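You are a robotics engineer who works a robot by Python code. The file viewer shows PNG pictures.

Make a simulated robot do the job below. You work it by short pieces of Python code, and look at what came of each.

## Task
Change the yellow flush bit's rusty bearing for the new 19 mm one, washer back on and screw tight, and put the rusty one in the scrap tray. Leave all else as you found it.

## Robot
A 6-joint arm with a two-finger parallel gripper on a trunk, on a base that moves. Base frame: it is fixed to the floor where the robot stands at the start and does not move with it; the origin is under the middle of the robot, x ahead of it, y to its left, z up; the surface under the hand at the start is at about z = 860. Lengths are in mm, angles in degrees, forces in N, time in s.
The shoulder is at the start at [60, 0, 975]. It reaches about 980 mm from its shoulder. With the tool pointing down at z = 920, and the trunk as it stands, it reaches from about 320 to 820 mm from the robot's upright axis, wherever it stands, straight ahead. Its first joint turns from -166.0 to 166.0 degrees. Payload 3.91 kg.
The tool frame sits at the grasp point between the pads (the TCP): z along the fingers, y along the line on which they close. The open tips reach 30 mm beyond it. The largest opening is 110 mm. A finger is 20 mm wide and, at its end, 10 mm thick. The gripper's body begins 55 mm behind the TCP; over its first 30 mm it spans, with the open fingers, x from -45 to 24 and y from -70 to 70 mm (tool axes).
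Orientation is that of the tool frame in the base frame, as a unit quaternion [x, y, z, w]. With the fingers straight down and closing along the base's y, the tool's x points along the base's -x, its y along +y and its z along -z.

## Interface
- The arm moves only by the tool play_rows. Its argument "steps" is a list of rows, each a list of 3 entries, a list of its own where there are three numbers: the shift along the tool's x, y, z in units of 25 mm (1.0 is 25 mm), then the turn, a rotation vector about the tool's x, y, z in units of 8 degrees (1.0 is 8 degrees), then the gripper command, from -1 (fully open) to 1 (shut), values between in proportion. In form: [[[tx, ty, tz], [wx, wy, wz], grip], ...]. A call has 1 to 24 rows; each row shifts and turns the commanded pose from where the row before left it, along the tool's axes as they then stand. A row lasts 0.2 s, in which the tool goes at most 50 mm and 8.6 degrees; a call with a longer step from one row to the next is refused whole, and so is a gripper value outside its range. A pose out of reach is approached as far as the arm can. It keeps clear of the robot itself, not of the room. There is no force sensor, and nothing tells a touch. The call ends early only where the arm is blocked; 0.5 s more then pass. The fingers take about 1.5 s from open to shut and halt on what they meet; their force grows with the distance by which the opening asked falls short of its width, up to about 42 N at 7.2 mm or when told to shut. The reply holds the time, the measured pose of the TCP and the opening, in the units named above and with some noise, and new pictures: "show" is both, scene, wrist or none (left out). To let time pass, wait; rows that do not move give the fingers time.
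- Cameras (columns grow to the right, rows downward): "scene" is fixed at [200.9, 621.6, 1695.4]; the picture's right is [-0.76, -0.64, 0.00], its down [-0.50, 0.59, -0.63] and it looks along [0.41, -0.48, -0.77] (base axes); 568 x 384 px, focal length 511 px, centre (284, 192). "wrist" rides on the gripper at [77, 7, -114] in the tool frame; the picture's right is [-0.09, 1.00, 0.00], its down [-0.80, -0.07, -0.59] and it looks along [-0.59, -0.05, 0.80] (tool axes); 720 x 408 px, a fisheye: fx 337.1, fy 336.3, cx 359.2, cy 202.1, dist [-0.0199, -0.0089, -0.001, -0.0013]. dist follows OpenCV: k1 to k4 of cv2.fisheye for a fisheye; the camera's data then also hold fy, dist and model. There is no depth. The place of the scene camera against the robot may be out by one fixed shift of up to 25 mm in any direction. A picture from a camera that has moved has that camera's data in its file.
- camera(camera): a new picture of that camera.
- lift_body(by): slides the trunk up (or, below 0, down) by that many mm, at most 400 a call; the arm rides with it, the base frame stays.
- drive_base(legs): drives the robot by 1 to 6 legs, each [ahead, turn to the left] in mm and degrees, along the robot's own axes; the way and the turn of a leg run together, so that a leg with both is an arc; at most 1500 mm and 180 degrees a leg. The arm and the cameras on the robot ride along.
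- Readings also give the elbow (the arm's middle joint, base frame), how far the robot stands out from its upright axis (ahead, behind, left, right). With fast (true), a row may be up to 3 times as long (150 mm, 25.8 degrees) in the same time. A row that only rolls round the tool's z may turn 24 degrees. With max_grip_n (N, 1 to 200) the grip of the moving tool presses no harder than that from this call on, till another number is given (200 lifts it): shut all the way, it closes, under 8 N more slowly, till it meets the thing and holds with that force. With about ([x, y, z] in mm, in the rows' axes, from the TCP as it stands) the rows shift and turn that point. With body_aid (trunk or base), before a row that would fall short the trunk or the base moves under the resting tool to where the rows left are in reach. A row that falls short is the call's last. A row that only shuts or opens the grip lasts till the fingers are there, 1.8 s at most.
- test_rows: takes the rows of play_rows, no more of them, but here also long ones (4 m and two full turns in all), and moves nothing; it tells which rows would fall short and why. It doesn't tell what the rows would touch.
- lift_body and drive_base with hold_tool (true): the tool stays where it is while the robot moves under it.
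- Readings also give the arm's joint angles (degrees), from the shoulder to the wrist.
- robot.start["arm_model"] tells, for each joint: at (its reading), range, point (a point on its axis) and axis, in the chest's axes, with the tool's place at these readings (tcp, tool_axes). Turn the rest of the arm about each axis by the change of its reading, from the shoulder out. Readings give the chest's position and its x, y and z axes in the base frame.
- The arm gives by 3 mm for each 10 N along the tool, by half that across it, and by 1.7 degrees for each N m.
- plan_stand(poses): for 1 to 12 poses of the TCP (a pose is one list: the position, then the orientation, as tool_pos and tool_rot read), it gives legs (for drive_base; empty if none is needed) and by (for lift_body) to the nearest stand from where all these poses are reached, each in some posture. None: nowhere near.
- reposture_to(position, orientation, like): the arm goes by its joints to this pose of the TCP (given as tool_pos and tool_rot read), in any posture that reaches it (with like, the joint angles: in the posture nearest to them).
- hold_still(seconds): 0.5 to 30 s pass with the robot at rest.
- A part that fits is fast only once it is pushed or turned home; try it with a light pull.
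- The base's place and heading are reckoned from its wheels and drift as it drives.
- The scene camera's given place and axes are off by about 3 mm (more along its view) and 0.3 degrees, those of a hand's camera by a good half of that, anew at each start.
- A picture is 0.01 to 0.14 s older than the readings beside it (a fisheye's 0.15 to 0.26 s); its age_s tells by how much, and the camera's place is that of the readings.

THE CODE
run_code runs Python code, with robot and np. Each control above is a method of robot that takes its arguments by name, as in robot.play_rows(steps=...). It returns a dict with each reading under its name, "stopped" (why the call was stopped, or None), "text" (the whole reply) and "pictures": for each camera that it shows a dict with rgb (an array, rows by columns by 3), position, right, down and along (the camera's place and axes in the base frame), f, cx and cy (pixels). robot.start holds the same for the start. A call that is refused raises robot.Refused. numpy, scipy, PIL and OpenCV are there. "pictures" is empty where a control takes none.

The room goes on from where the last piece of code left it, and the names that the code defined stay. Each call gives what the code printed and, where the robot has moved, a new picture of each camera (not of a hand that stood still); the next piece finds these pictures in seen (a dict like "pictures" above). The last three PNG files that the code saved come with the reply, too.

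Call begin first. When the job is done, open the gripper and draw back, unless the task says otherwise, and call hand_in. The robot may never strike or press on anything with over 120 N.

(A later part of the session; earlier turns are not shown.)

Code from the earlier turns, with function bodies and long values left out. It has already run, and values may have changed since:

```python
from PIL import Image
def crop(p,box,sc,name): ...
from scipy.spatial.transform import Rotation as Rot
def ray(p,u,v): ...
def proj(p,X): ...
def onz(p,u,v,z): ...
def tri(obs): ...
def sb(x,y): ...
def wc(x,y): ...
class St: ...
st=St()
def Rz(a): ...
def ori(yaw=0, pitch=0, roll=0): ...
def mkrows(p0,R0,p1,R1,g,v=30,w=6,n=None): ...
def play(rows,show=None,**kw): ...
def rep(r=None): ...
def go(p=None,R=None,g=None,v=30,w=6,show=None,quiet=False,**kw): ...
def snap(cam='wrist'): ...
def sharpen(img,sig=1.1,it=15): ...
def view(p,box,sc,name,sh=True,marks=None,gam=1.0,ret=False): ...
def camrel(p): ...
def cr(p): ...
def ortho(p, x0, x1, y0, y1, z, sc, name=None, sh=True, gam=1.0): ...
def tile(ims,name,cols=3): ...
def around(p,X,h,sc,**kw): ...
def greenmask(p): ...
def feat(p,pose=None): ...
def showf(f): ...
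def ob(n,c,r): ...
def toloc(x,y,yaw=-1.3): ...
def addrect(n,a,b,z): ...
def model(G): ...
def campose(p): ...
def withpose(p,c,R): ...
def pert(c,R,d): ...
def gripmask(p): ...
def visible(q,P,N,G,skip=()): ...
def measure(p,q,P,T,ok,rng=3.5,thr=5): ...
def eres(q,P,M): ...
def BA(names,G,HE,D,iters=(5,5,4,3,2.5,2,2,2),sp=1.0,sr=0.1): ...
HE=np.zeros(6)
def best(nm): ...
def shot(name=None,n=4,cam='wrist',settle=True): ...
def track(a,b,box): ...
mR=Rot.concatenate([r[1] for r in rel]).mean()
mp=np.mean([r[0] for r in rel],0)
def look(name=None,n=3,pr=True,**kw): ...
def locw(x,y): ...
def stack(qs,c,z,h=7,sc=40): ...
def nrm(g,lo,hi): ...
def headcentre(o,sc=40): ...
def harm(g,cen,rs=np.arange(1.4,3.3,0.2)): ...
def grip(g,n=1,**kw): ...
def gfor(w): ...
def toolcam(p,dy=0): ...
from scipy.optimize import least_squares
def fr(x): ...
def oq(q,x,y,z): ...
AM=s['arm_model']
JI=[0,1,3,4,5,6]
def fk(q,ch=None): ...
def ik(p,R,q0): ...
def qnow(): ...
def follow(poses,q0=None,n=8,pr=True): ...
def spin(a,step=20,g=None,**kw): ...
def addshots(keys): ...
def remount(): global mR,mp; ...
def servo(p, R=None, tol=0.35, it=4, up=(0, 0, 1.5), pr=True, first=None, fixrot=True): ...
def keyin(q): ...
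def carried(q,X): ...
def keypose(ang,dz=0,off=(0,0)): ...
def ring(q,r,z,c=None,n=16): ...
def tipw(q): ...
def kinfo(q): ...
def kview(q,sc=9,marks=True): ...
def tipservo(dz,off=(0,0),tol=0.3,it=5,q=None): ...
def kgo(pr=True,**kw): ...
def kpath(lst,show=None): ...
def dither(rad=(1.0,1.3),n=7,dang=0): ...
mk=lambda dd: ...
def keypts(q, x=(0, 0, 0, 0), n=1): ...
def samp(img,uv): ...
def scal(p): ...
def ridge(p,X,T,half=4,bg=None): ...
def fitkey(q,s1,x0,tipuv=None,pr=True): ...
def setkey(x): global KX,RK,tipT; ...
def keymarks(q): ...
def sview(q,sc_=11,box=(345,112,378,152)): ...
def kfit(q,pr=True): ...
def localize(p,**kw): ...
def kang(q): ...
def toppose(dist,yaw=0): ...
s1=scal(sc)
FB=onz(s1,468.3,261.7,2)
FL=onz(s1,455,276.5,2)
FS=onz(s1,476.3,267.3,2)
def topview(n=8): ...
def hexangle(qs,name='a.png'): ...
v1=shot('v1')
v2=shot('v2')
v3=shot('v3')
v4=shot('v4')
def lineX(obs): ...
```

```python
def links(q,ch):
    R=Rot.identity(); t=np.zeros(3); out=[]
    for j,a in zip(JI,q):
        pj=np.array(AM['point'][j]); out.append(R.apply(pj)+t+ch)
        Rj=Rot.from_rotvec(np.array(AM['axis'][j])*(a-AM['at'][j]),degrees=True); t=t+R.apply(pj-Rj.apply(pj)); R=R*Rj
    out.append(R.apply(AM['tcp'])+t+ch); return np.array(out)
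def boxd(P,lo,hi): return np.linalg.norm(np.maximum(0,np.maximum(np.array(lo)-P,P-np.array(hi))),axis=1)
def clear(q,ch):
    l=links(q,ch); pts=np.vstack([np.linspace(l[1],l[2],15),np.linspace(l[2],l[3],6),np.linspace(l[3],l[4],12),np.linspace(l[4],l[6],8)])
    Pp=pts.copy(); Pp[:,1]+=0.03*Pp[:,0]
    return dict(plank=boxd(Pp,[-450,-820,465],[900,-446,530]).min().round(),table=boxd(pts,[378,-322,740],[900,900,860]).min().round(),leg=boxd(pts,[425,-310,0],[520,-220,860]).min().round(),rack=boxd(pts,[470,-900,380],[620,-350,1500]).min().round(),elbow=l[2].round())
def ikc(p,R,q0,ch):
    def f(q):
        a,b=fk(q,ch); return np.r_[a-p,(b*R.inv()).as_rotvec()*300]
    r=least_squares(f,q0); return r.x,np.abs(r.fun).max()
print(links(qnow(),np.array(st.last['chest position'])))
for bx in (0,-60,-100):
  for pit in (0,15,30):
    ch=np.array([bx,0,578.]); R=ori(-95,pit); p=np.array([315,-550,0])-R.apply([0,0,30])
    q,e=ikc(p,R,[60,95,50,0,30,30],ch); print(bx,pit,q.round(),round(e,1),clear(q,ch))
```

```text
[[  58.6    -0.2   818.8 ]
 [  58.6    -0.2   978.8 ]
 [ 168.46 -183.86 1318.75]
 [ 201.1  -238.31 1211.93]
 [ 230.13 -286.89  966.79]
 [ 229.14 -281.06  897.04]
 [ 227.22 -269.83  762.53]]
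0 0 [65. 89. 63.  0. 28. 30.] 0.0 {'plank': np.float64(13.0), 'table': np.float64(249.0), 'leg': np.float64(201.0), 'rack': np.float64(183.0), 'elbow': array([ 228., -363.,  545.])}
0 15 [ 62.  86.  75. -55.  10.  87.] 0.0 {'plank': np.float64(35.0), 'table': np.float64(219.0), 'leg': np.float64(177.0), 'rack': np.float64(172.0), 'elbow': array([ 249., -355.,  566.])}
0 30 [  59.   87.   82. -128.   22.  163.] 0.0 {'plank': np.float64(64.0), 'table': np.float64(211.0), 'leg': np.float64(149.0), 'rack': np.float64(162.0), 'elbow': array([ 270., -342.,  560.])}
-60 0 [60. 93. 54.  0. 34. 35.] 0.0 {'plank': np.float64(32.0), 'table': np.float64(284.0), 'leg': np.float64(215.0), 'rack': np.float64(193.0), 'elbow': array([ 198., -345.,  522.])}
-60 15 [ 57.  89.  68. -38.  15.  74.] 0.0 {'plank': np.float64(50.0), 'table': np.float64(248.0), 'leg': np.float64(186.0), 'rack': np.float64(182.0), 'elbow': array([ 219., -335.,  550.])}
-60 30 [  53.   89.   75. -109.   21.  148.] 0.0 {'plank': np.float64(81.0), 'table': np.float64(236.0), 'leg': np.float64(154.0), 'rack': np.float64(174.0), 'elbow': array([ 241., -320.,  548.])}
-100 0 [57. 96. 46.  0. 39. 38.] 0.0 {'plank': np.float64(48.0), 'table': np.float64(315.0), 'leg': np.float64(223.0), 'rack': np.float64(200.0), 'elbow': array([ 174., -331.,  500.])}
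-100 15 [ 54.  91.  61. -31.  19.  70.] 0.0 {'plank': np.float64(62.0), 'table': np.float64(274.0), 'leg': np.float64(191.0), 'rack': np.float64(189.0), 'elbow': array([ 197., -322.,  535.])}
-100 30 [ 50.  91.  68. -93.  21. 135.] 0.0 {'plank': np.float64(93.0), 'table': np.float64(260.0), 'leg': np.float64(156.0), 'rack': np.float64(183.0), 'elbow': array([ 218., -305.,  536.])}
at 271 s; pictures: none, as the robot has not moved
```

```python
chL=np.array([-1,0,578.6])
def corner(pt,R): return np.array(pt,float)-R.apply([10,0,30])
def sim(path,q,ch,n=10):
    p0,R0=fk(q,ch)
    for p1,R1 in path:
        dR=(R0.inv()*R1).as_rotvec(); cs=[];qs=[q]
        for t in np.linspace(0,1,n+1)[1:]:
            q,e=ikc(p0+(np.array(p1)-p0)*t,R0*Rot.from_rotvec(dR*t),q,ch); cs.append(clear(q,ch)); qs.append(q)
        print(np.round(p1),q.round(),'step',abs(np.diff(qs,axis=0)).max().round(),{k:float(min(c[k] for c in cs)) for k in ('plank','table','leg','rack')},cs[-1]['elbow'])
        p0,R0=np.array(p1,float),R1
    return q
for pit in (35,45,50):
    R=ori(-94,pit); q,e=ikc(corner([315,-540,0],R),R,[60,87,82,50,-25,-20],chL); print(pit,q.round(),e,clear(q,chL))
for xy in ([330,-340],[300,-350],[330,-370]):
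    R=ori(-94,0); q,e=ikc(np.array([*xy,30]),R,[60,87,82,0,20,20],chL); print(xy,q.round(),clear(q,chL))
hd=-53
R45=ori(-94,45)
q=sim([([285,-300,760],ori(hd,0))],qnow(),np.array([-1,0,978.6]))
path=[([285,-300,300],ori(hd,0)),([305,-326,250],ori(hd,15)),([335,-366,200],ori(hd,40)),(corner([315,-420,110],R45),R45),(corner([315,-470,50],R45),R45),(corner([315,-540,20],R45),R45),(corner([315,-540,0],R45),R45),(corner([330,-310,3],R45),R45)]
q=sim(path,q,chL)
```

```text
35 [ 57.  87.  84.  45. -29. -10.] 5.293543381412746e-13 {'plank': np.float64(74.0), 'table': np.float64(209.0), 'leg': np.float64(141.0), 'rack': np.float64(160.0), 'elbow': array([ 275., -338.,  559.])}
45 [ 55.  90.  85.  42. -42.  -4.] 4.511946372076636e-13 {'plank': np.float64(99.0), 'table': np.float64(220.0), 'leg': np.float64(122.0), 'rack': np.float64(153.0), 'elbow': array([ 288., -327.,  539.])}
50 [ 54.  92.  85.  42. -48.  -2.] 4.376943252282217e-12 {'plank': np.float64(110.0), 'table': np.float64(230.0), 'leg': np.float64(113.0), 'rack': np.float64(150.0), 'elbow': array([ 294., -322.,  526.])}
[330, -340] [ 51.  81. 100.  -0.  -1.  43.] {'plank': np.float64(114.0), 'table': np.float64(151.0), 'leg': np.float64(99.0), 'rack': np.float64(139.0), 'elbow': array([ 309., -313.,  605.])}
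[300, -350] [ 55.  81. 101.  -0.  -2.  39.] {'plank': np.float64(98.0), 'table': np.float64(163.0), 'leg': np.float64(129.0), 'rack': np.float64(165.0), 'elbow': array([ 286., -330.,  606.])}
[330, -370] [54. 81. 96.  0.  3. 40.] {'plank': np.float64(96.0), 'table': np.float64(160.0), 'leg': np.float64(112.0), 'rack': np.float64(145.0), 'elbow': array([ 296., -324.,  602.])}
[ 285 -300  760] [ 53.  30. 133.   0.  17.  -0.] step 2.0 {'plank': 277.0, 'table': 93.0, 'leg': 140.0, 'rack': 192.0} [ 198. -184. 1308.]
[ 285 -300  300] [ 53.  39. 132.   0.   9.  -0.] step 1.0 {'plank': 155.0, 'table': 114.0, 'leg': 140.0, 'rack': 192.0} [ 229. -225.  865.]
[ 305 -326  250] [ 53.  48. 133.   0. -16.   0.] step 2.0 {'plank': 156.0, 'table': 109.0, 'leg': 121.0, 'rack': 188.0} [ 253. -257.  818.]
[ 335 -366  200] [ 53.  63. 130.   0. -53.   0.] step 4.0 {'plank': 159.0, 'table': 95.0, 'leg': 106.0, 'rack': 185.0} [ 284. -298.  726.]
[ 316. -406.  138.] [ 44.  74. 115.  44. -51.   9.] step 5.0 {'plank': 160.0, 'table': 79.0, 'leg': 71.0, 'rack': 131.0} [ 341. -276.  655.]
[ 316. -456.   78.] [ 49.  82. 102.  42. -48.   4.] step 1.0 {'plank': 130.0, 'table': 99.0, 'leg': 72.0, 'rack': 130.0} [ 320. -305.  595.]
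[ 316. -526.   48.] [ 55.  87.  89.  42. -42.  -4.] step 1.0 {'plank': 91.0, 'table': 160.0, 'leg': 91.0, 'rack': 135.0} [ 289. -329.  559.]
[ 316. -526.   28.] [ 55.  90.  85.  42. -42.  -4.] step 0.0 {'plank': 92.0, 'table': 203.0, 'leg': 122.0, 'rack': 152.0} [ 288. -327.  539.]
[ 331. -296.   31.] [ 28.  90. 108.  52. -54.  21.] step 4.0 {'plank': 110.0, 'table': 195.0, 'leg': 25.0, 'rack': 124.0} [ 411. -189.  539.]
at 271 s; pictures: none, as the robot has not moved
```

```python
hd=-56
go([265,-305,760],ori(hd,0),g=gfor(24),w=6)
r=robot.lift_body(by=-200); st.p[2]-=200; st.last=r; rep(); print(r['stopped'],r['trunk travel left (down, up)'],r['chest position'])
r=robot.lift_body(by=-200); st.p[2]-=200; st.last=r; rep(); print(r['stopped'],r['trunk travel left (down, up)'],r['chest position'])
v5=shot('v5'); view(v5,(0,0,720,408),2,'a.png',gam=0.7,marks=proj(v5,[FB,FL,FS]))
```

```text
t 272.8 pos [264.0, -303.2, 760.0] err [-1.   1.8  0. ] rerr [-0.1   0.05  0.05] gap 23.9 q [56.0, 28.7, 0.0, 134.9, -0.3, 16.3, 0.2]
t 275.9 pos [265.1, -304.1, 563.1] err [0.1 0.9 3.1] rerr [-0.05  0.16  0.05] gap 23.9 q [56.0, 28.2, 0.0, 134.9, -0.3, 16.9, 0.2]
None [-200.0, 410.0] [-0.5, -0.1, 775.6]
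t 278.9 pos [264.9, -302.2, 362.7] err [-0.1  2.8  2.7] rerr [-0.05  0.16  0.05] gap 23.9 q [56.0, 28.3, 0.0, 135.0, -0.2, 16.7, 0.2]
None [0.0, 610.0] [-0.4, -0.5, 575.9]
at 279 s; pictures: scene, wrist, a.png
```

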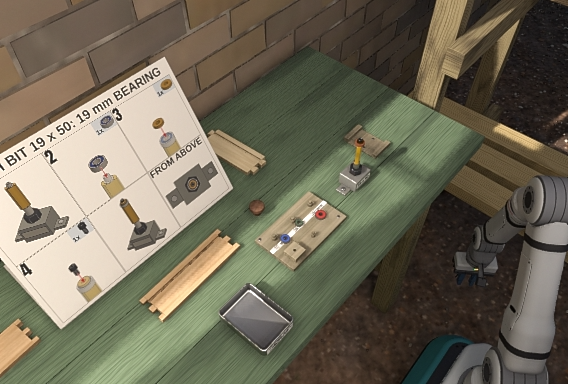

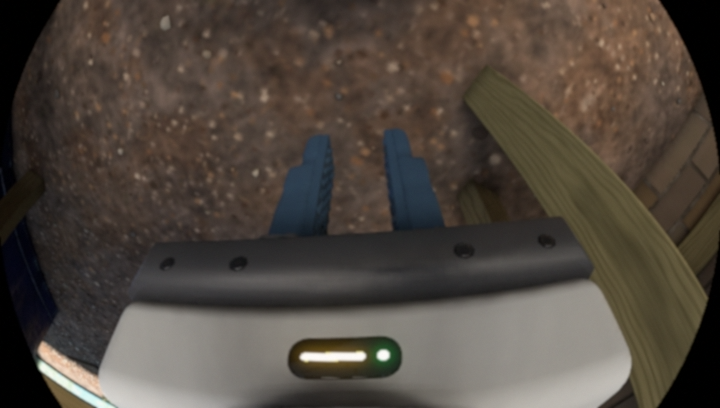

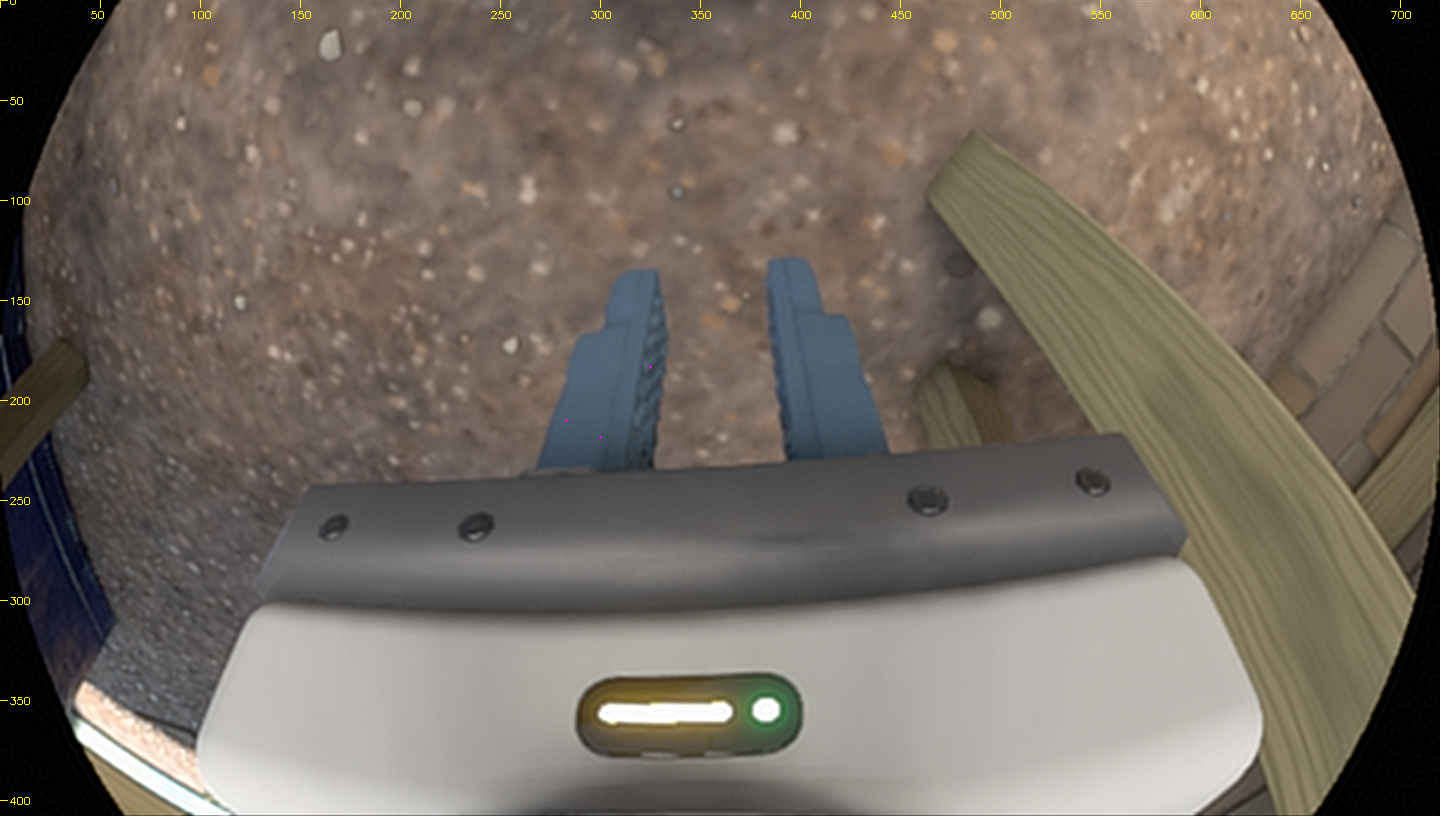

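```python
print('leg',onz(v5,486,65,0),onz(v5,463,98,0),'post',onz(v5,470,181,0),onz(v5,458,195,0))
chL=np.array([-0.4,-0.5,575.9])
path=[([270,-311,300],ori(hd,0)),([290,-341,240],ori(hd,18)),([315,-378,190],ori(hd,40)),(corner([300,-450,100],R45),R45),(corner([310,-500,50],R45),R45),(corner([315,-535,20],R45),R45)]
sim(path,qnow(),chL)
def testpath(path):
    rows=[];p0,R0=st.p,st.R
    for p1,R1 in path: rows+=mkrows(p0,R0,np.array(p1,float),R1,st.g,v=100,w=20); p0,R0=np.array(p1,float),R1
    r=robot.test_rows(steps=rows); print(r['text'])
testpath(path)
go(*path[0],g=gfor(60),v=20,w=4); go(*path[1],v=15,w=3); go(*path[2],v=15,w=4)
v6=shot('v6'); view(v6,(0,0,720,408),2,'a.png',gam=0.7,marks=proj(v6,[FB,FL,FS]))
```

```text
leg [ 437.35 -232.92    0.  ] [ 438.06 -296.4     0.  ] post [ 542.31 -410.41    0.  ] [ 541.87 -445.01    0.  ]
[ 270 -311  300] [ 56.  39. 132.   0.   9.   0.] step 1.0 {'plank': 143.0, 'table': 128.0, 'leg': 155.0, 'rack': 204.0} [ 216. -232.  864.]
[ 290 -341  240] [ 56.  50. 133.   0. -21.   0.] step 5.0 {'plank': 145.0, 'table': 123.0, 'leg': 139.0, 'rack': 202.0} [ 244. -273.  806.]
[ 315 -378  190] [ 56.  64. 130.   0. -54.   0.] step 3.0 {'plank': 145.0, 'table': 110.0, 'leg': 129.0, 'rack': 197.0} [ 271. -313.  715.]
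[ 301. -436.  128.] [ 49.  75. 113.  40. -51.   7.] step 4.0 {'plank': 140.0, 'table': 99.0, 'leg': 92.0, 'rack': 141.0} [ 318. -300.  645.]
[ 311. -486.   78.] [ 52.  82.  99.  41. -46.   1.] step 1.0 {'plank': 109.0, 'table': 117.0, 'leg': 93.0, 'rack': 141.0} [ 304. -319.  594.]
[ 316. -521.   48.] [ 55.  87.  90.  42. -42.  -3.] step 1.0 {'plank': 94.0, 'table': 167.0, 'leg': 108.0, 'rack': 146.0} [ 292. -328.  560.]
would fall short: row 4, 5, 6, 7, 8 (row 4: the arm would meet the robot's body; short by 32.0 mm and 11.0 degrees; another posture of the arm reaches the last pose; with body_aid the robot looks for a place from which the rows are in reach)
t 280.6 pos [270.1, -309.5, 301.1] err [0.1 1.5 1.1] rerr [-0.05  0.16  0.05] gap 60.0 q [55.9, 38.5, 0.0, 132.5, -0.5, 8.9, 0.6]
t 282.2 pos [287.9, -338.8, 243.9] err [-2.1  2.2  3.9] rerr [-0.2   0.27  0.07] gap 60.0 q [56.0, 49.3, 0.0, 133.7, 0.8, -20.8, -0.8]
t 283.3 pos [300.1, -360.7, 215.9] err [-14.9  17.3  25.9] rerr [ 8.82  6.2  -0.01] gap 60.0 q [56.3, 56.3, 0.0, 132.7, 0.0, -38.2, -0.3]
at 284 s; pictures: scene, wrist, a.png
```

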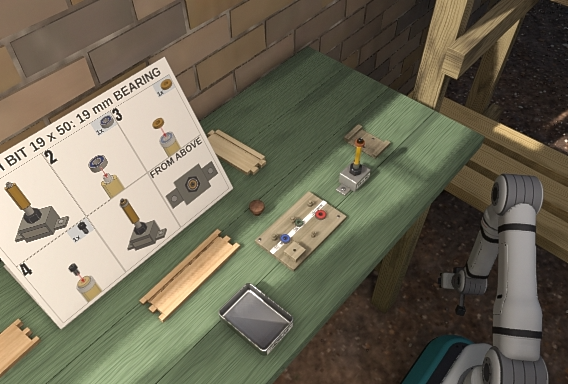

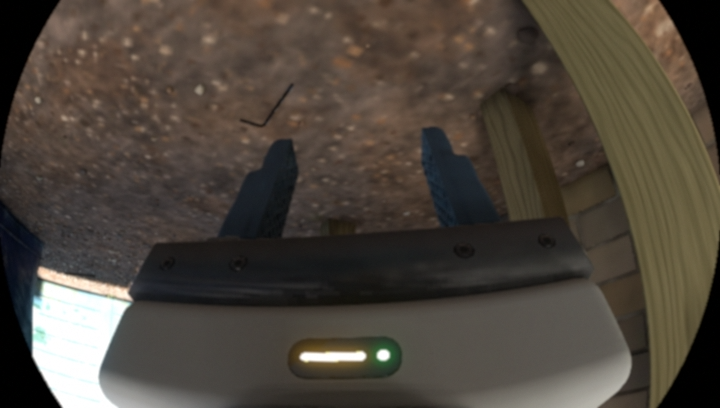

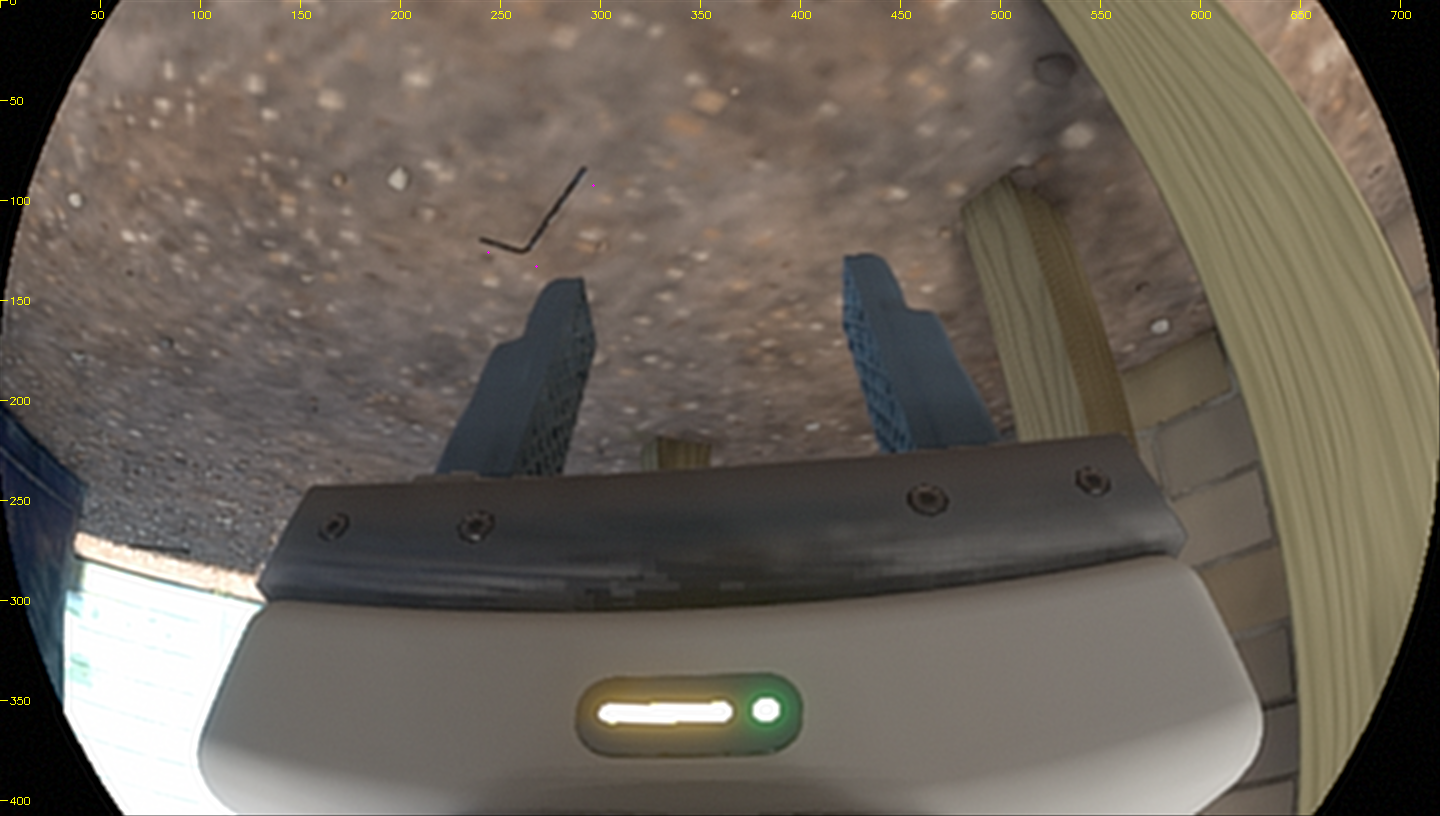

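```python
print(st.last['text'])
def sync():
    r=robot.hold_still(seconds=0.5); st.last=r; st.p=np.array(r['tool_pos'],float); st.R=Rot.from_quat(r['tool_rot'])
sync()
_play=play
def play(rows,show=None,**kw):
    r=None
    for i in range(0,len(rows),24):
        r=_play(rows[i:i+24],**kw)
        if np.linalg.norm(np.array(r['tool_pos'])-st.p)>12 or 'short' in r['text']:
            print('SHORT',r['text']); sync(); raise RuntimeError('short')
    return r
def corr(p): return withpose(p,*pert(*campose(p),HE))
c6=corr(v6)
FL=onz(c6,291.5,84,2);FB=onz(c6,263.3,126,2);FS=onz(c6,240,119.5,2); print(FL,FB,FS,np.linalg.norm(FB-FL),np.linalg.norm(FB-FS))
HDK=np.degrees(np.arctan2(*(FB-FL)[[1,0]])); print(HDK)
R45=ori(HDK,45)
path=[([330,-420,170],ori(-60,32)),([325,-470,115],ori(-80,40)),(corner([315,-510,45],R45),R45),(corner([315,-535,20],R45),R45),(corner([315,-535,0],R45),R45)]
sim(path,qnow(),chL); testpath(path)
```

```text
t: 283.8
tool_pos: [300.0, -360.7, 215.9]
tool_rot: [0.454, 0.855, -0.119, 0.221]
finger_gap: 60.0
joint angles: [56.3, 56.3, 0.0, 132.7, 0.0, -38.1, -0.3]
elbow: [255.1, -293.6, 764.7]
trunk travel left (down, up): [0.0, 610.0]
robot x, y, heading: [-1.2, -1.3, -0.1]
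stands out: [347.0, 260.0, 263.0, 401.0]
chest position: [-0.4, -0.5, 575.9]
chest axes: [[1.0, 0.0, -0.0001], [0.0, 1.0, 0.0], [0.0001, 0.0, 1.0]]
[ 316.63 -525.85    2.  ] [ 309.32 -616.02    2.  ] [ 276.   -613.98    2.  ] 90.45573330149354 33.386105487256515
-94.63030322038107
[ 330 -420  170] [ 56.  64. 119.   3. -36.   0.] step 1.0 {'plank': 119.0, 'table': 113.0, 'leg': 135.0, 'rack': 186.0} [ 268. -314.  715.]
[ 325 -470  115] [ 54.  75. 108.  24. -42.   2.] step 2.0 {'plank': 106.0, 'table': 112.0, 'leg': 123.0, 'rack': 161.0} [ 290. -323.  643.]
[ 316. -496.   73.] [ 53.  83.  97.  42. -45.  -0.] step 2.0 {'plank': 106.0, 'table': 134.0, 'leg': 106.0, 'rack': 143.0} [ 303. -320.  588.]
[ 316. -521.   48.] [ 54.  87.  90.  43. -42.  -3.] step 1.0 {'plank': 94.0, 'table': 172.0, 'leg': 107.0, 'rack': 143.0} [ 293. -327.  560.]
[ 316. -521.   28.] [ 54.  90.  87.  43. -42.  -4.] step 0.0 {'plank': 95.0, 'table': 201.0, 'leg': 118.0, 'rack': 149.0} [ 292. -326.  540.]
would fall short: row 1, 2, 3, 4, 5, 6 (row 1: the arm would meet the robot's body; short by 79.0 mm and 4.0 degrees; another posture of the arm reaches the last pose; with body_aid the robot looks for a place from which the rows are in reach)
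at 284 s; pictures: scene, wrist
```

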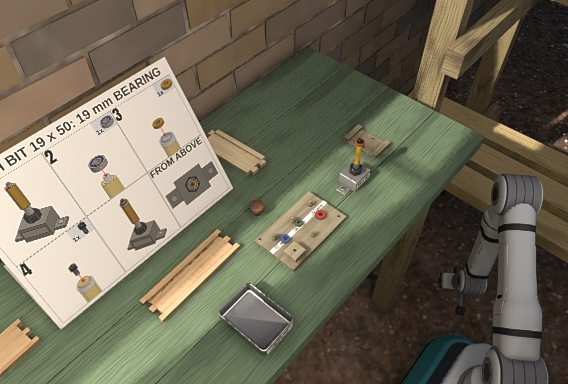

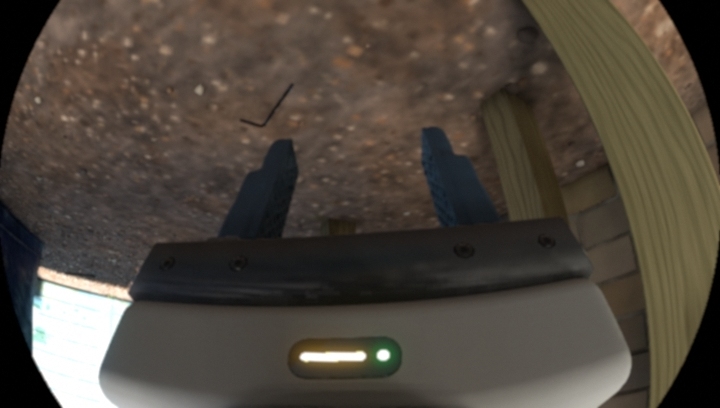

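```python
p0=st.p.copy(); R0=st.R; ud=np.array([np.cos(np.radians(hd)),np.sin(np.radians(hd)),0])
for n_,pth in [('out',[(p0+60*ud,R0)]),('out,down',[(p0+60*ud,R0),(p0+60*ud-[0,0,100],R0)]),('down',[(p0-[0,0,30],R0)]),('up',[(p0+[0,0,30],R0)]),('unpitch',[(p0,ori(hd,15))]),('unpitch, down',[(p0,ori(hd,10)),(p0-[0,0,150],ori(hd,10))]),('out120 down',[(p0+120*ud,R0),(p0+120*ud-[0,0,150],R0)]),('side',[(p0+[-40,-30,0],R0)])]:
    print(n_,end=': '); testpath(pth)
```

```text
out: every row is in reach
out,down: every row is in reach
down: would fall short: row 1 (row 1: the arm would meet the robot's body; short by 30.0 mm and 0.0 degrees; no clear posture reaches the last pose from here; it does with the base -100.0 mm ahead and 0.0 to the left; it does with the tool turned by [12.0, 8.0, 0.0] degrees about the base axes; with body_aid the robot looks for a place from which the rows are in reach)
up: every row is in reach
unpitch: every row is in reach
unpitch, down: every row is in reach
out120 down: every row is in reach
side: every row is in reach
at 284 s; pictures: scene, wrist
```

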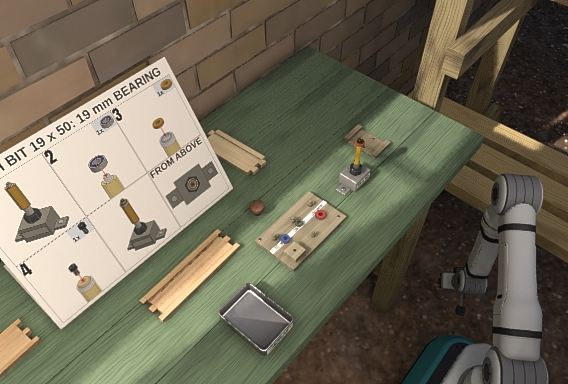

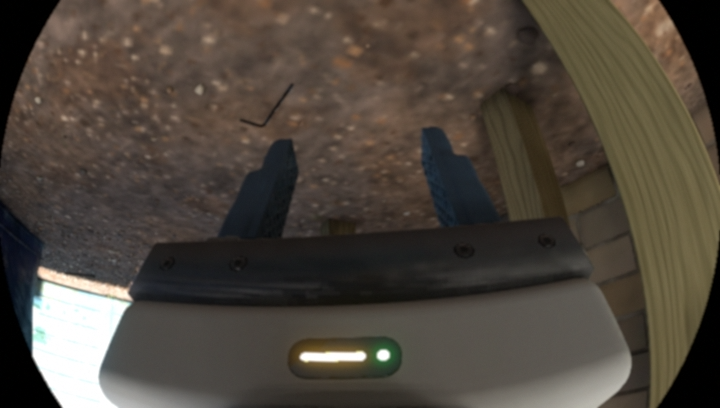

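```python
path=[(p0+55*ud,R0),([340,-440,150],ori(-60,32)),([330,-475,110],ori(-80,40)),(corner([318,-505,45],R45),R45),(corner([316,-535,20],R45),R45),(corner([316,-535,0],R45),R45),(corner([316,-430,3],R45),R45)]
sim(path,qnow(),chL); testpath(path)
r=robot.test_rows(steps=[[[0,0,0],[0,0,0],0]])
for p_,R_ in path[:4]: go(p_,R_,v=15,w=3)
v7=shot('v7'); c7=corr(v7); view(c7,(200,0,520,240),4,'a.png',gam=0.7,marks=proj(c7,[FB,FL,FS]))
```

```text
[ 331. -406.  216.] [ 56.  56. 124.   0. -30.  -0.] step 1.0 {'plank': 130.0, 'table': 116.0, 'leg': 132.0, 'rack': 182.0} [ 256. -295.  765.]
[ 340 -440  150] [ 57.  67. 114.   3. -33.   0.] step 1.0 {'plank': 105.0, 'table': 114.0, 'leg': 133.0, 'rack': 181.0} [ 270. -322.  695.]
[ 330 -475  110] [ 54.  76. 106.  25. -41.   1.] step 2.0 {'plank': 104.0, 'table': 118.0, 'leg': 121.0, 'rack': 159.0} [ 291. -323.  638.]
[ 319. -491.   73.] [ 52.  83.  97.  43. -45.  -0.] step 2.0 {'plank': 105.0, 'table': 137.0, 'leg': 101.0, 'rack': 139.0} [ 307. -316.  588.]
[ 317. -521.   48.] [ 54.  87.  89.  43. -42.  -3.] step 1.0 {'plank': 94.0, 'table': 171.0, 'leg': 102.0, 'rack': 140.0} [ 293. -327.  560.]
[ 317. -521.   28.] [ 54.  90.  86.  43. -42.  -4.] step 0.0 {'plank': 95.0, 'table': 201.0, 'leg': 117.0, 'rack': 148.0} [ 293. -326.  540.]
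[ 317. -416.   31.] [ 45.  89. 100.  44. -51.   9.] step 2.0 {'plank': 106.0, 'table': 196.0, 'leg': 69.0, 'rack': 125.0} [ 342. -285.  548.]
every row is in reach
t 285.5 pos [330.9, -405.1, 213.8] err [ 0.14  1.2  -2.1 ] rerr [0. 0. 0.] gap 60.0 q [56.1, 56.6, 0.0, 124.1, 0.2, -29.7, -0.3]
t 287.0 pos [340.2, -438.3, 149.7] err [ 0.2  1.7 -0.3] rerr [-0.22 -0.22 -0.21] gap 60.0 q [56.7, 67.5, 0.0, 114.2, 3.2, -34.0, 0.2]
t 288.9 pos [330.7, -473.9, 109.6] err [ 0.7  1.1 -0.4] rerr [-0.42 -0.25  0.09] gap 60.0 q [54.2, 75.8, 0.0, 106.0, 24.6, -42.0, 1.5]
t 290.5 pos [320.1, -488.9, 72.8] err [ 0.96  2.   -0.48] rerr [-0.29 -0.08 -0.25] gap 60.0 q [51.7, 83.0, 0.0, 97.1, 43.0, -45.4, 0.2]
at 291 s; pictures: scene, wrist, a.png
```

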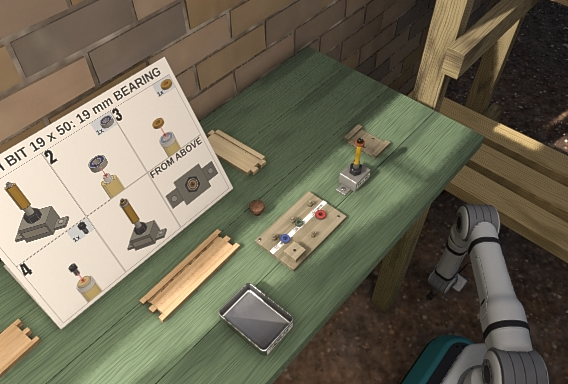

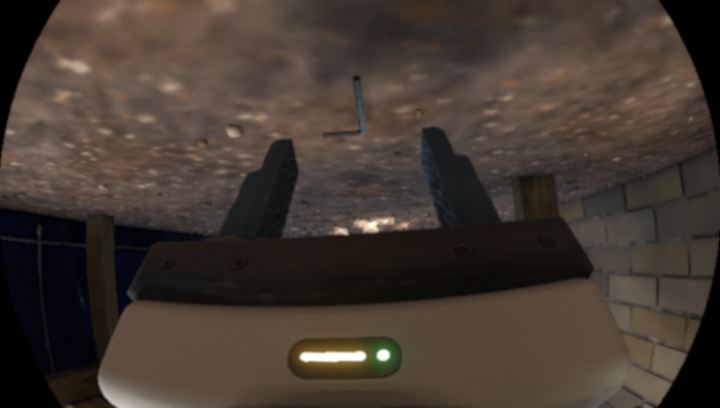

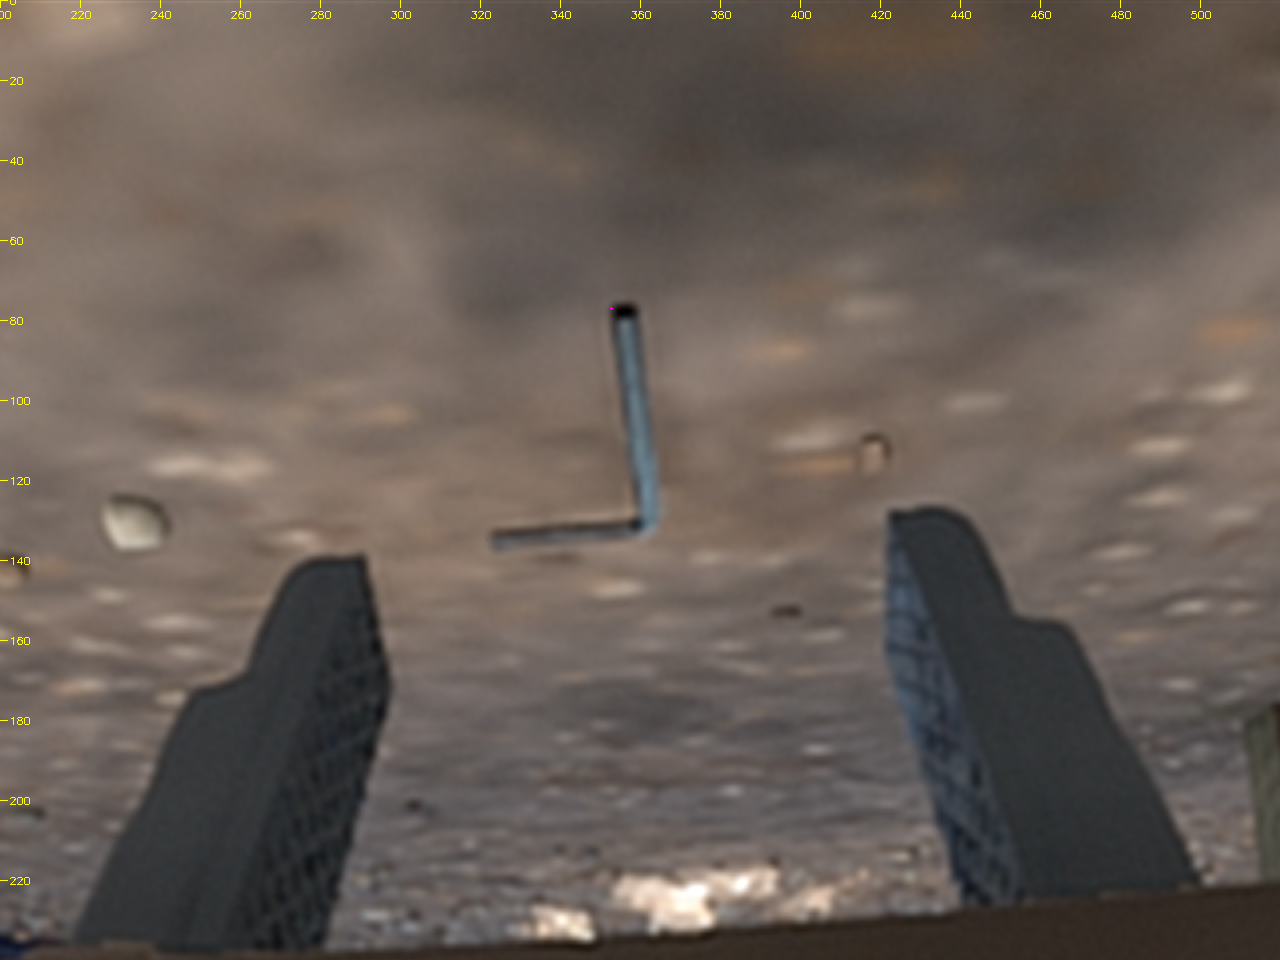

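```python
for n_,a,b in [('end',(291.5,84),(356,77.7)),('bend',(263.3,126),(362.5,131.5)),('short',(240,119.5),(322.5,135.3))]:
    print(n_,tri([(c6,*a),(c7,*b)]),onz(c7,*b,2))
def rawlook(n=3):
    q=corr(shot(None,n)); c,R=campose(q); q['TR']=R*mR.inv(); q['TP']=c-q['TR'].apply(mp); return q
FL=onz(c7,356,77.7,2);FB=onz(c7,362.5,131.5,2); fx=(FB-FL)/np.linalg.norm(FB-FL); HDK=np.degrees(np.arctan2(fx[1],fx[0])); print(HDK)
R45=ori(HDK,45); gp=FL+16*fx
go(corner([gp[0],gp[1],15],R45),R45,g=gfor(16),v=10)
def cz(q): return q['TP']+q['TR'].apply([10,0,30])
q=rawlook(); print(cz(q))
go(st.p-[0,0,9],v=4,quiet=True); q=rawlook(); print(cz(q))
view(q,(280,60,440,200),7,'a.png',gam=0.6,marks=proj(q,[FB,FL,gp]))
```

```text
end (array([ 317.63, -527.78,    0.9 ]), [array([0.3, 0.6]), array([-1.1, -0.9])]) [ 318.31 -527.09    2.  ]
bend (array([ 309.55, -615.85,    2.43]), [array([0.2, 0.2]), array([-0.4, -0.3])]) [ 309.64 -617.7     2.  ]
short (array([ 276.23, -614.08,    2.23]), [array([0.1, 0.2]), array([-0.3, -0.2])]) [ 276.19 -615.37    2.  ]
-95.46781913986408
t 292.4 pos [318.1, -526.7, 42.7] err [-0.04  2.24 -0.58] rerr [-0.11  0.06  0.09] gap 16.5 q [54.5, 87.8, 0.0, 87.3, 44.5, -41.7, -4.9]
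[ 318.43 -541.7    15.  ]
[ 319.08 -541.71    5.99]
at 294 s; pictures: scene, wrist, a.png
```

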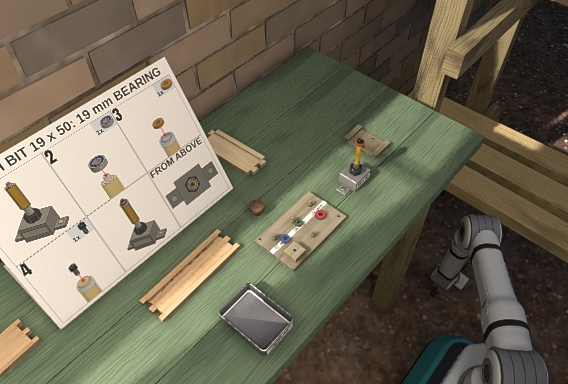

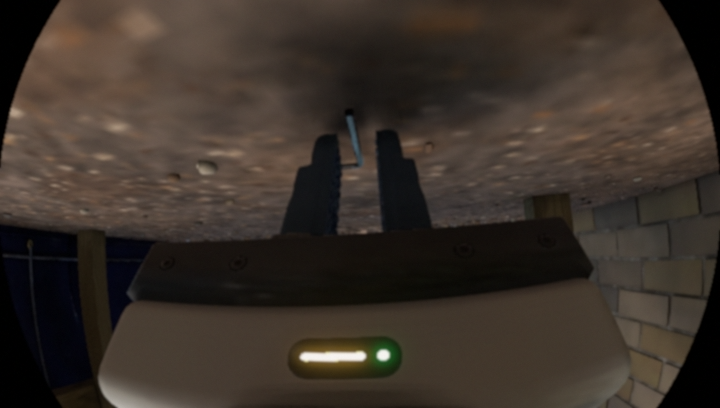

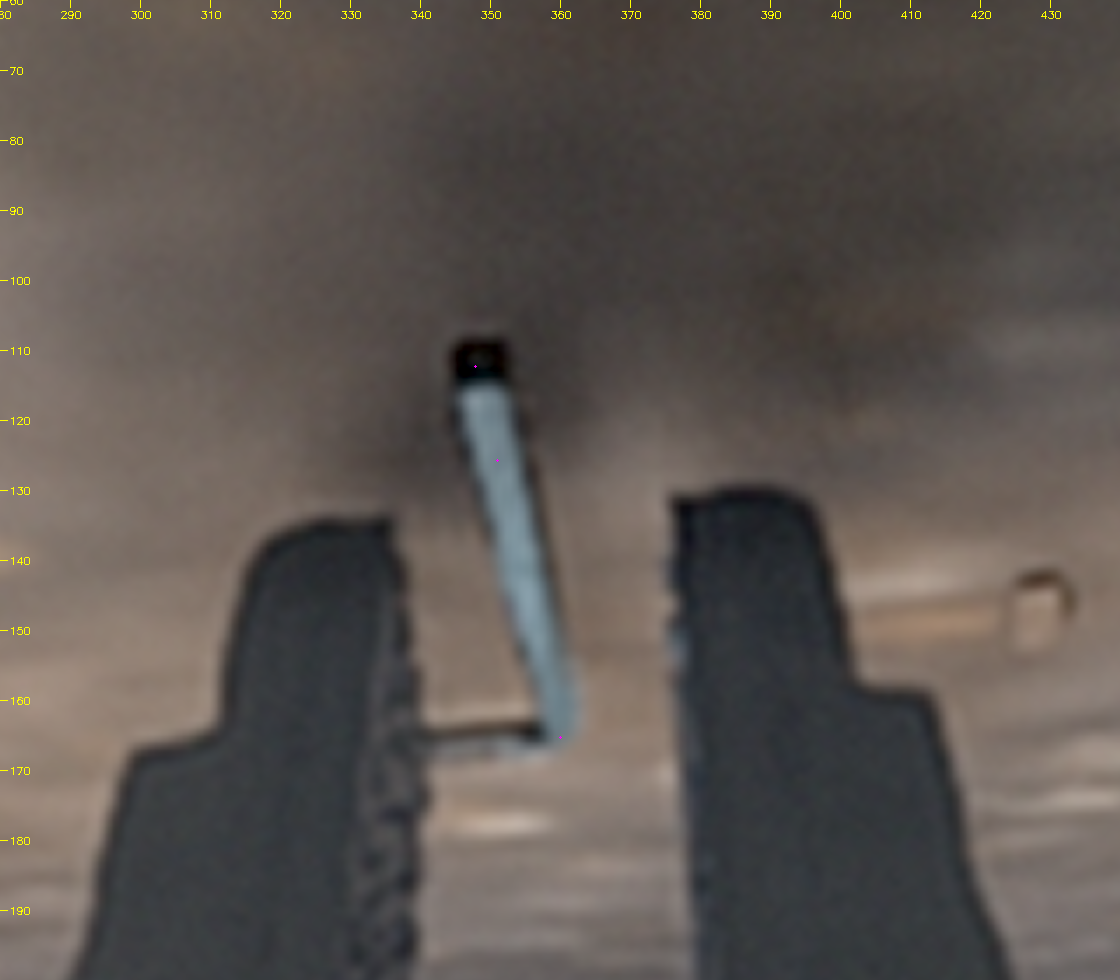

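```python
go(st.p+[-2,0,-3],quiet=True); q=rawlook(); print(cz(q),(st.p+st.R.apply([10,0,30]))[2])
for i in range(3):
    go(st.p+[0,0,-1.5],quiet=True); q=rawlook(); print(cz(q),(st.p+st.R.apply([10,0,30]))[2],q['tp'][2]-st.p[2])
i1=view(q,(300,90,420,190),6,None,gam=0.6,ret=True)
Image.fromarray(i1).save('a.png')
```

```text
[ 315.84 -542.91    2.78] 2.9999999999999893
[ 316.24 -542.98    1.36] 1.4999999999999893 0.21572875253810153
[ 314.86 -541.77    0.02] -1.0658141036401503e-14 0.4157287525381008
[ 315.28 -541.53    0.32] -1.5000000000000107 1.6157287525381
at 298 s; pictures: scene, wrist, a.png
```

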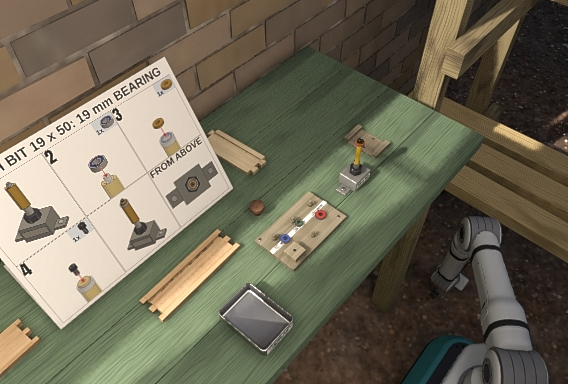

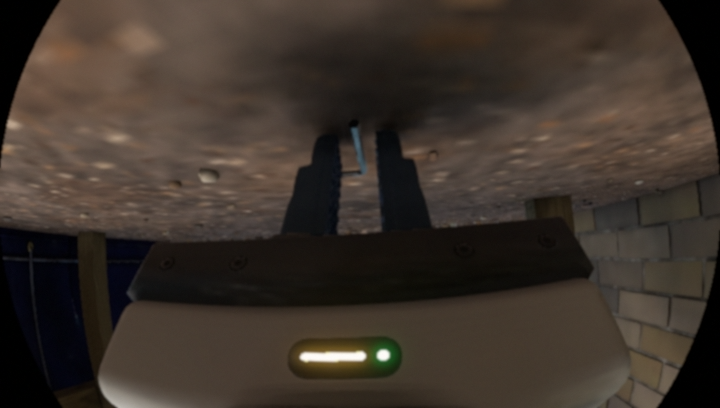

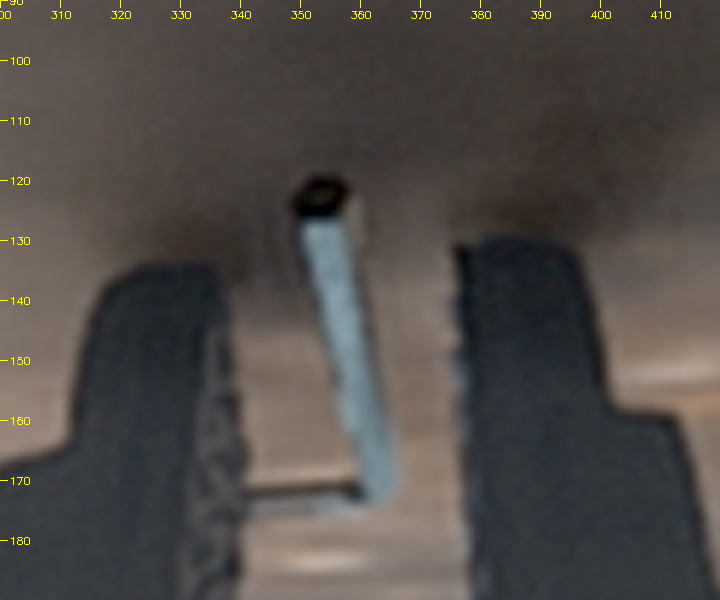

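```python
go(st.p+[0.3,0,1.3],quiet=True)
grip(gfor(7)); r=grip(1,max_grip_n=10); q=rawlook(); print(cz(q),q['gap'])
i1=view(q,(300,90,420,190),6,None,gam=0.6,ret=True)
go(st.p-15*fx+[0,0,0.7],v=3,quiet=True); q=rawlook(); print(cz(q),q['gap'])
i2=view(q,(300,90,420,190),6,None,gam=0.6,ret=True); tile([i1,i2],'a.png',2)
```

```text
[ 316.26 -541.45   -0.14] 3.9
[ 316.91 -527.37    1.36] 3.9
at 302 s; pictures: scene, wrist, a.png
```

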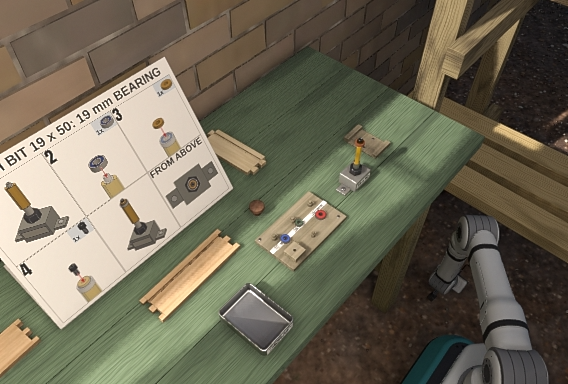

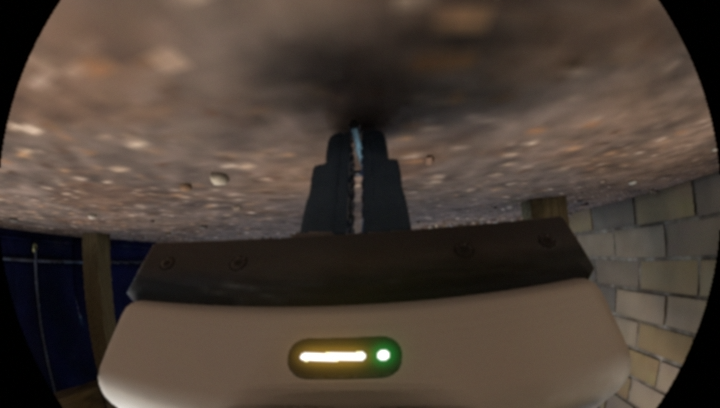

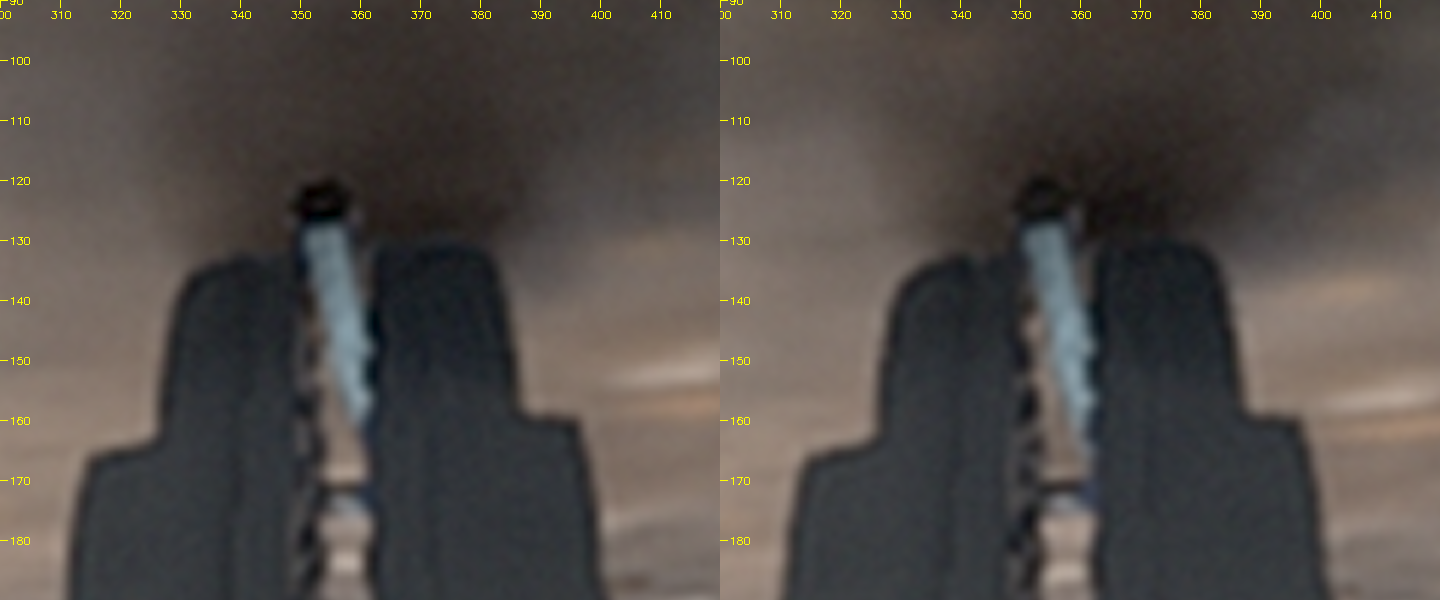

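```python
def cpose(x,y,pit,z=0.5,hd_=None):
    R=ori(HDK if hd_ is None else hd_,pit); return corner([x,y,z],R),R
path=[cpose(322,-470,45),cpose(326,-430,33),cpose(330,-390,20),cpose(333,-355,10)]
sim(path,qnow(),chL); testpath(path)
def cgo(x,y,pit,z=0.5,hd_=None,v=6,w=1.5):
    # straight line for the fingers' lower corner
    c0=st.p+st.R.apply([10,0,30]); R0=st.R; p1,R1=cpose(x,y,pit,z,hd_); c1=np.array([x,y,z]); dR=(R0.inv()*R1).as_rotvec()
    n=int(max(1,np.ceil(np.linalg.norm(c1-c0)/v),np.ceil(np.degrees(np.linalg.norm(dR))/w))); rows=[];pp,RR=st.p,st.R
    for t in np.linspace(0,1,n+1)[1:]:
        R=R0*Rot.from_rotvec(dR*t); p=corner(c0+(c1-c0)*t,R); rows+=mkrows(pp,RR,p,R,st.g,n=1); pp,RR=p,R
    play(rows); rep()
cgo(322,-470,45); q=rawlook(); i1=view(q,(300,90,420,210),5,None,gam=0.6,ret=True)
cgo(326,-430,33); q=rawlook(); i2=view(q,(300,90,420,210),5,None,gam=0.6,ret=True); tile([i1,i2],'a.png',2)
```

```text
[ 323. -456.   29.] [ 48.  89.  94.  45. -47.   3.] step 1.0 {'plank': 109.0, 'table': 202.0, 'leg': 79.0, 'rack': 126.0} [ 326. -299.  545.]
[ 327. -422.   31.] [ 48.  85.  99.  44. -35.   4.] step 1.0 {'plank': 134.0, 'table': 173.0, 'leg': 78.0, 'rack': 125.0} [ 327. -300.  575.]
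[ 330. -389.   32.] [ 49.  82. 101.  42. -22.   5.] step 1.0 {'plank': 129.0, 'table': 154.0, 'leg': 79.0, 'rack': 125.0} [ 323. -303.  596.]
[ 333. -360.   32.] [ 50.  81. 101.  39. -11.   7.] step 1.0 {'plank': 125.0, 'table': 147.0, 'leg': 83.0, 'rack': 128.0} [ 320. -305.  605.]
every row is in reach
t 304.7 pos [324.5, -455.4, 28.7] err [ 1.15  0.52 -0.08] rerr [-0.33 -0.14  0.  ] gap 3.9 q [48.2, 89.2, 0.0, 94.2, 44.6, -47.7, 3.7]
t 307.4 pos [326.9, -421.1, 32.0] err [0.14 0.98 0.89] rerr [-0.49 -0.11  0.18] gap 4.0 q [48.0, 85.0, 0.0, 98.8, 43.3, -36.2, 4.9]
at 308 s; pictures: scene, wrist, a.png
```

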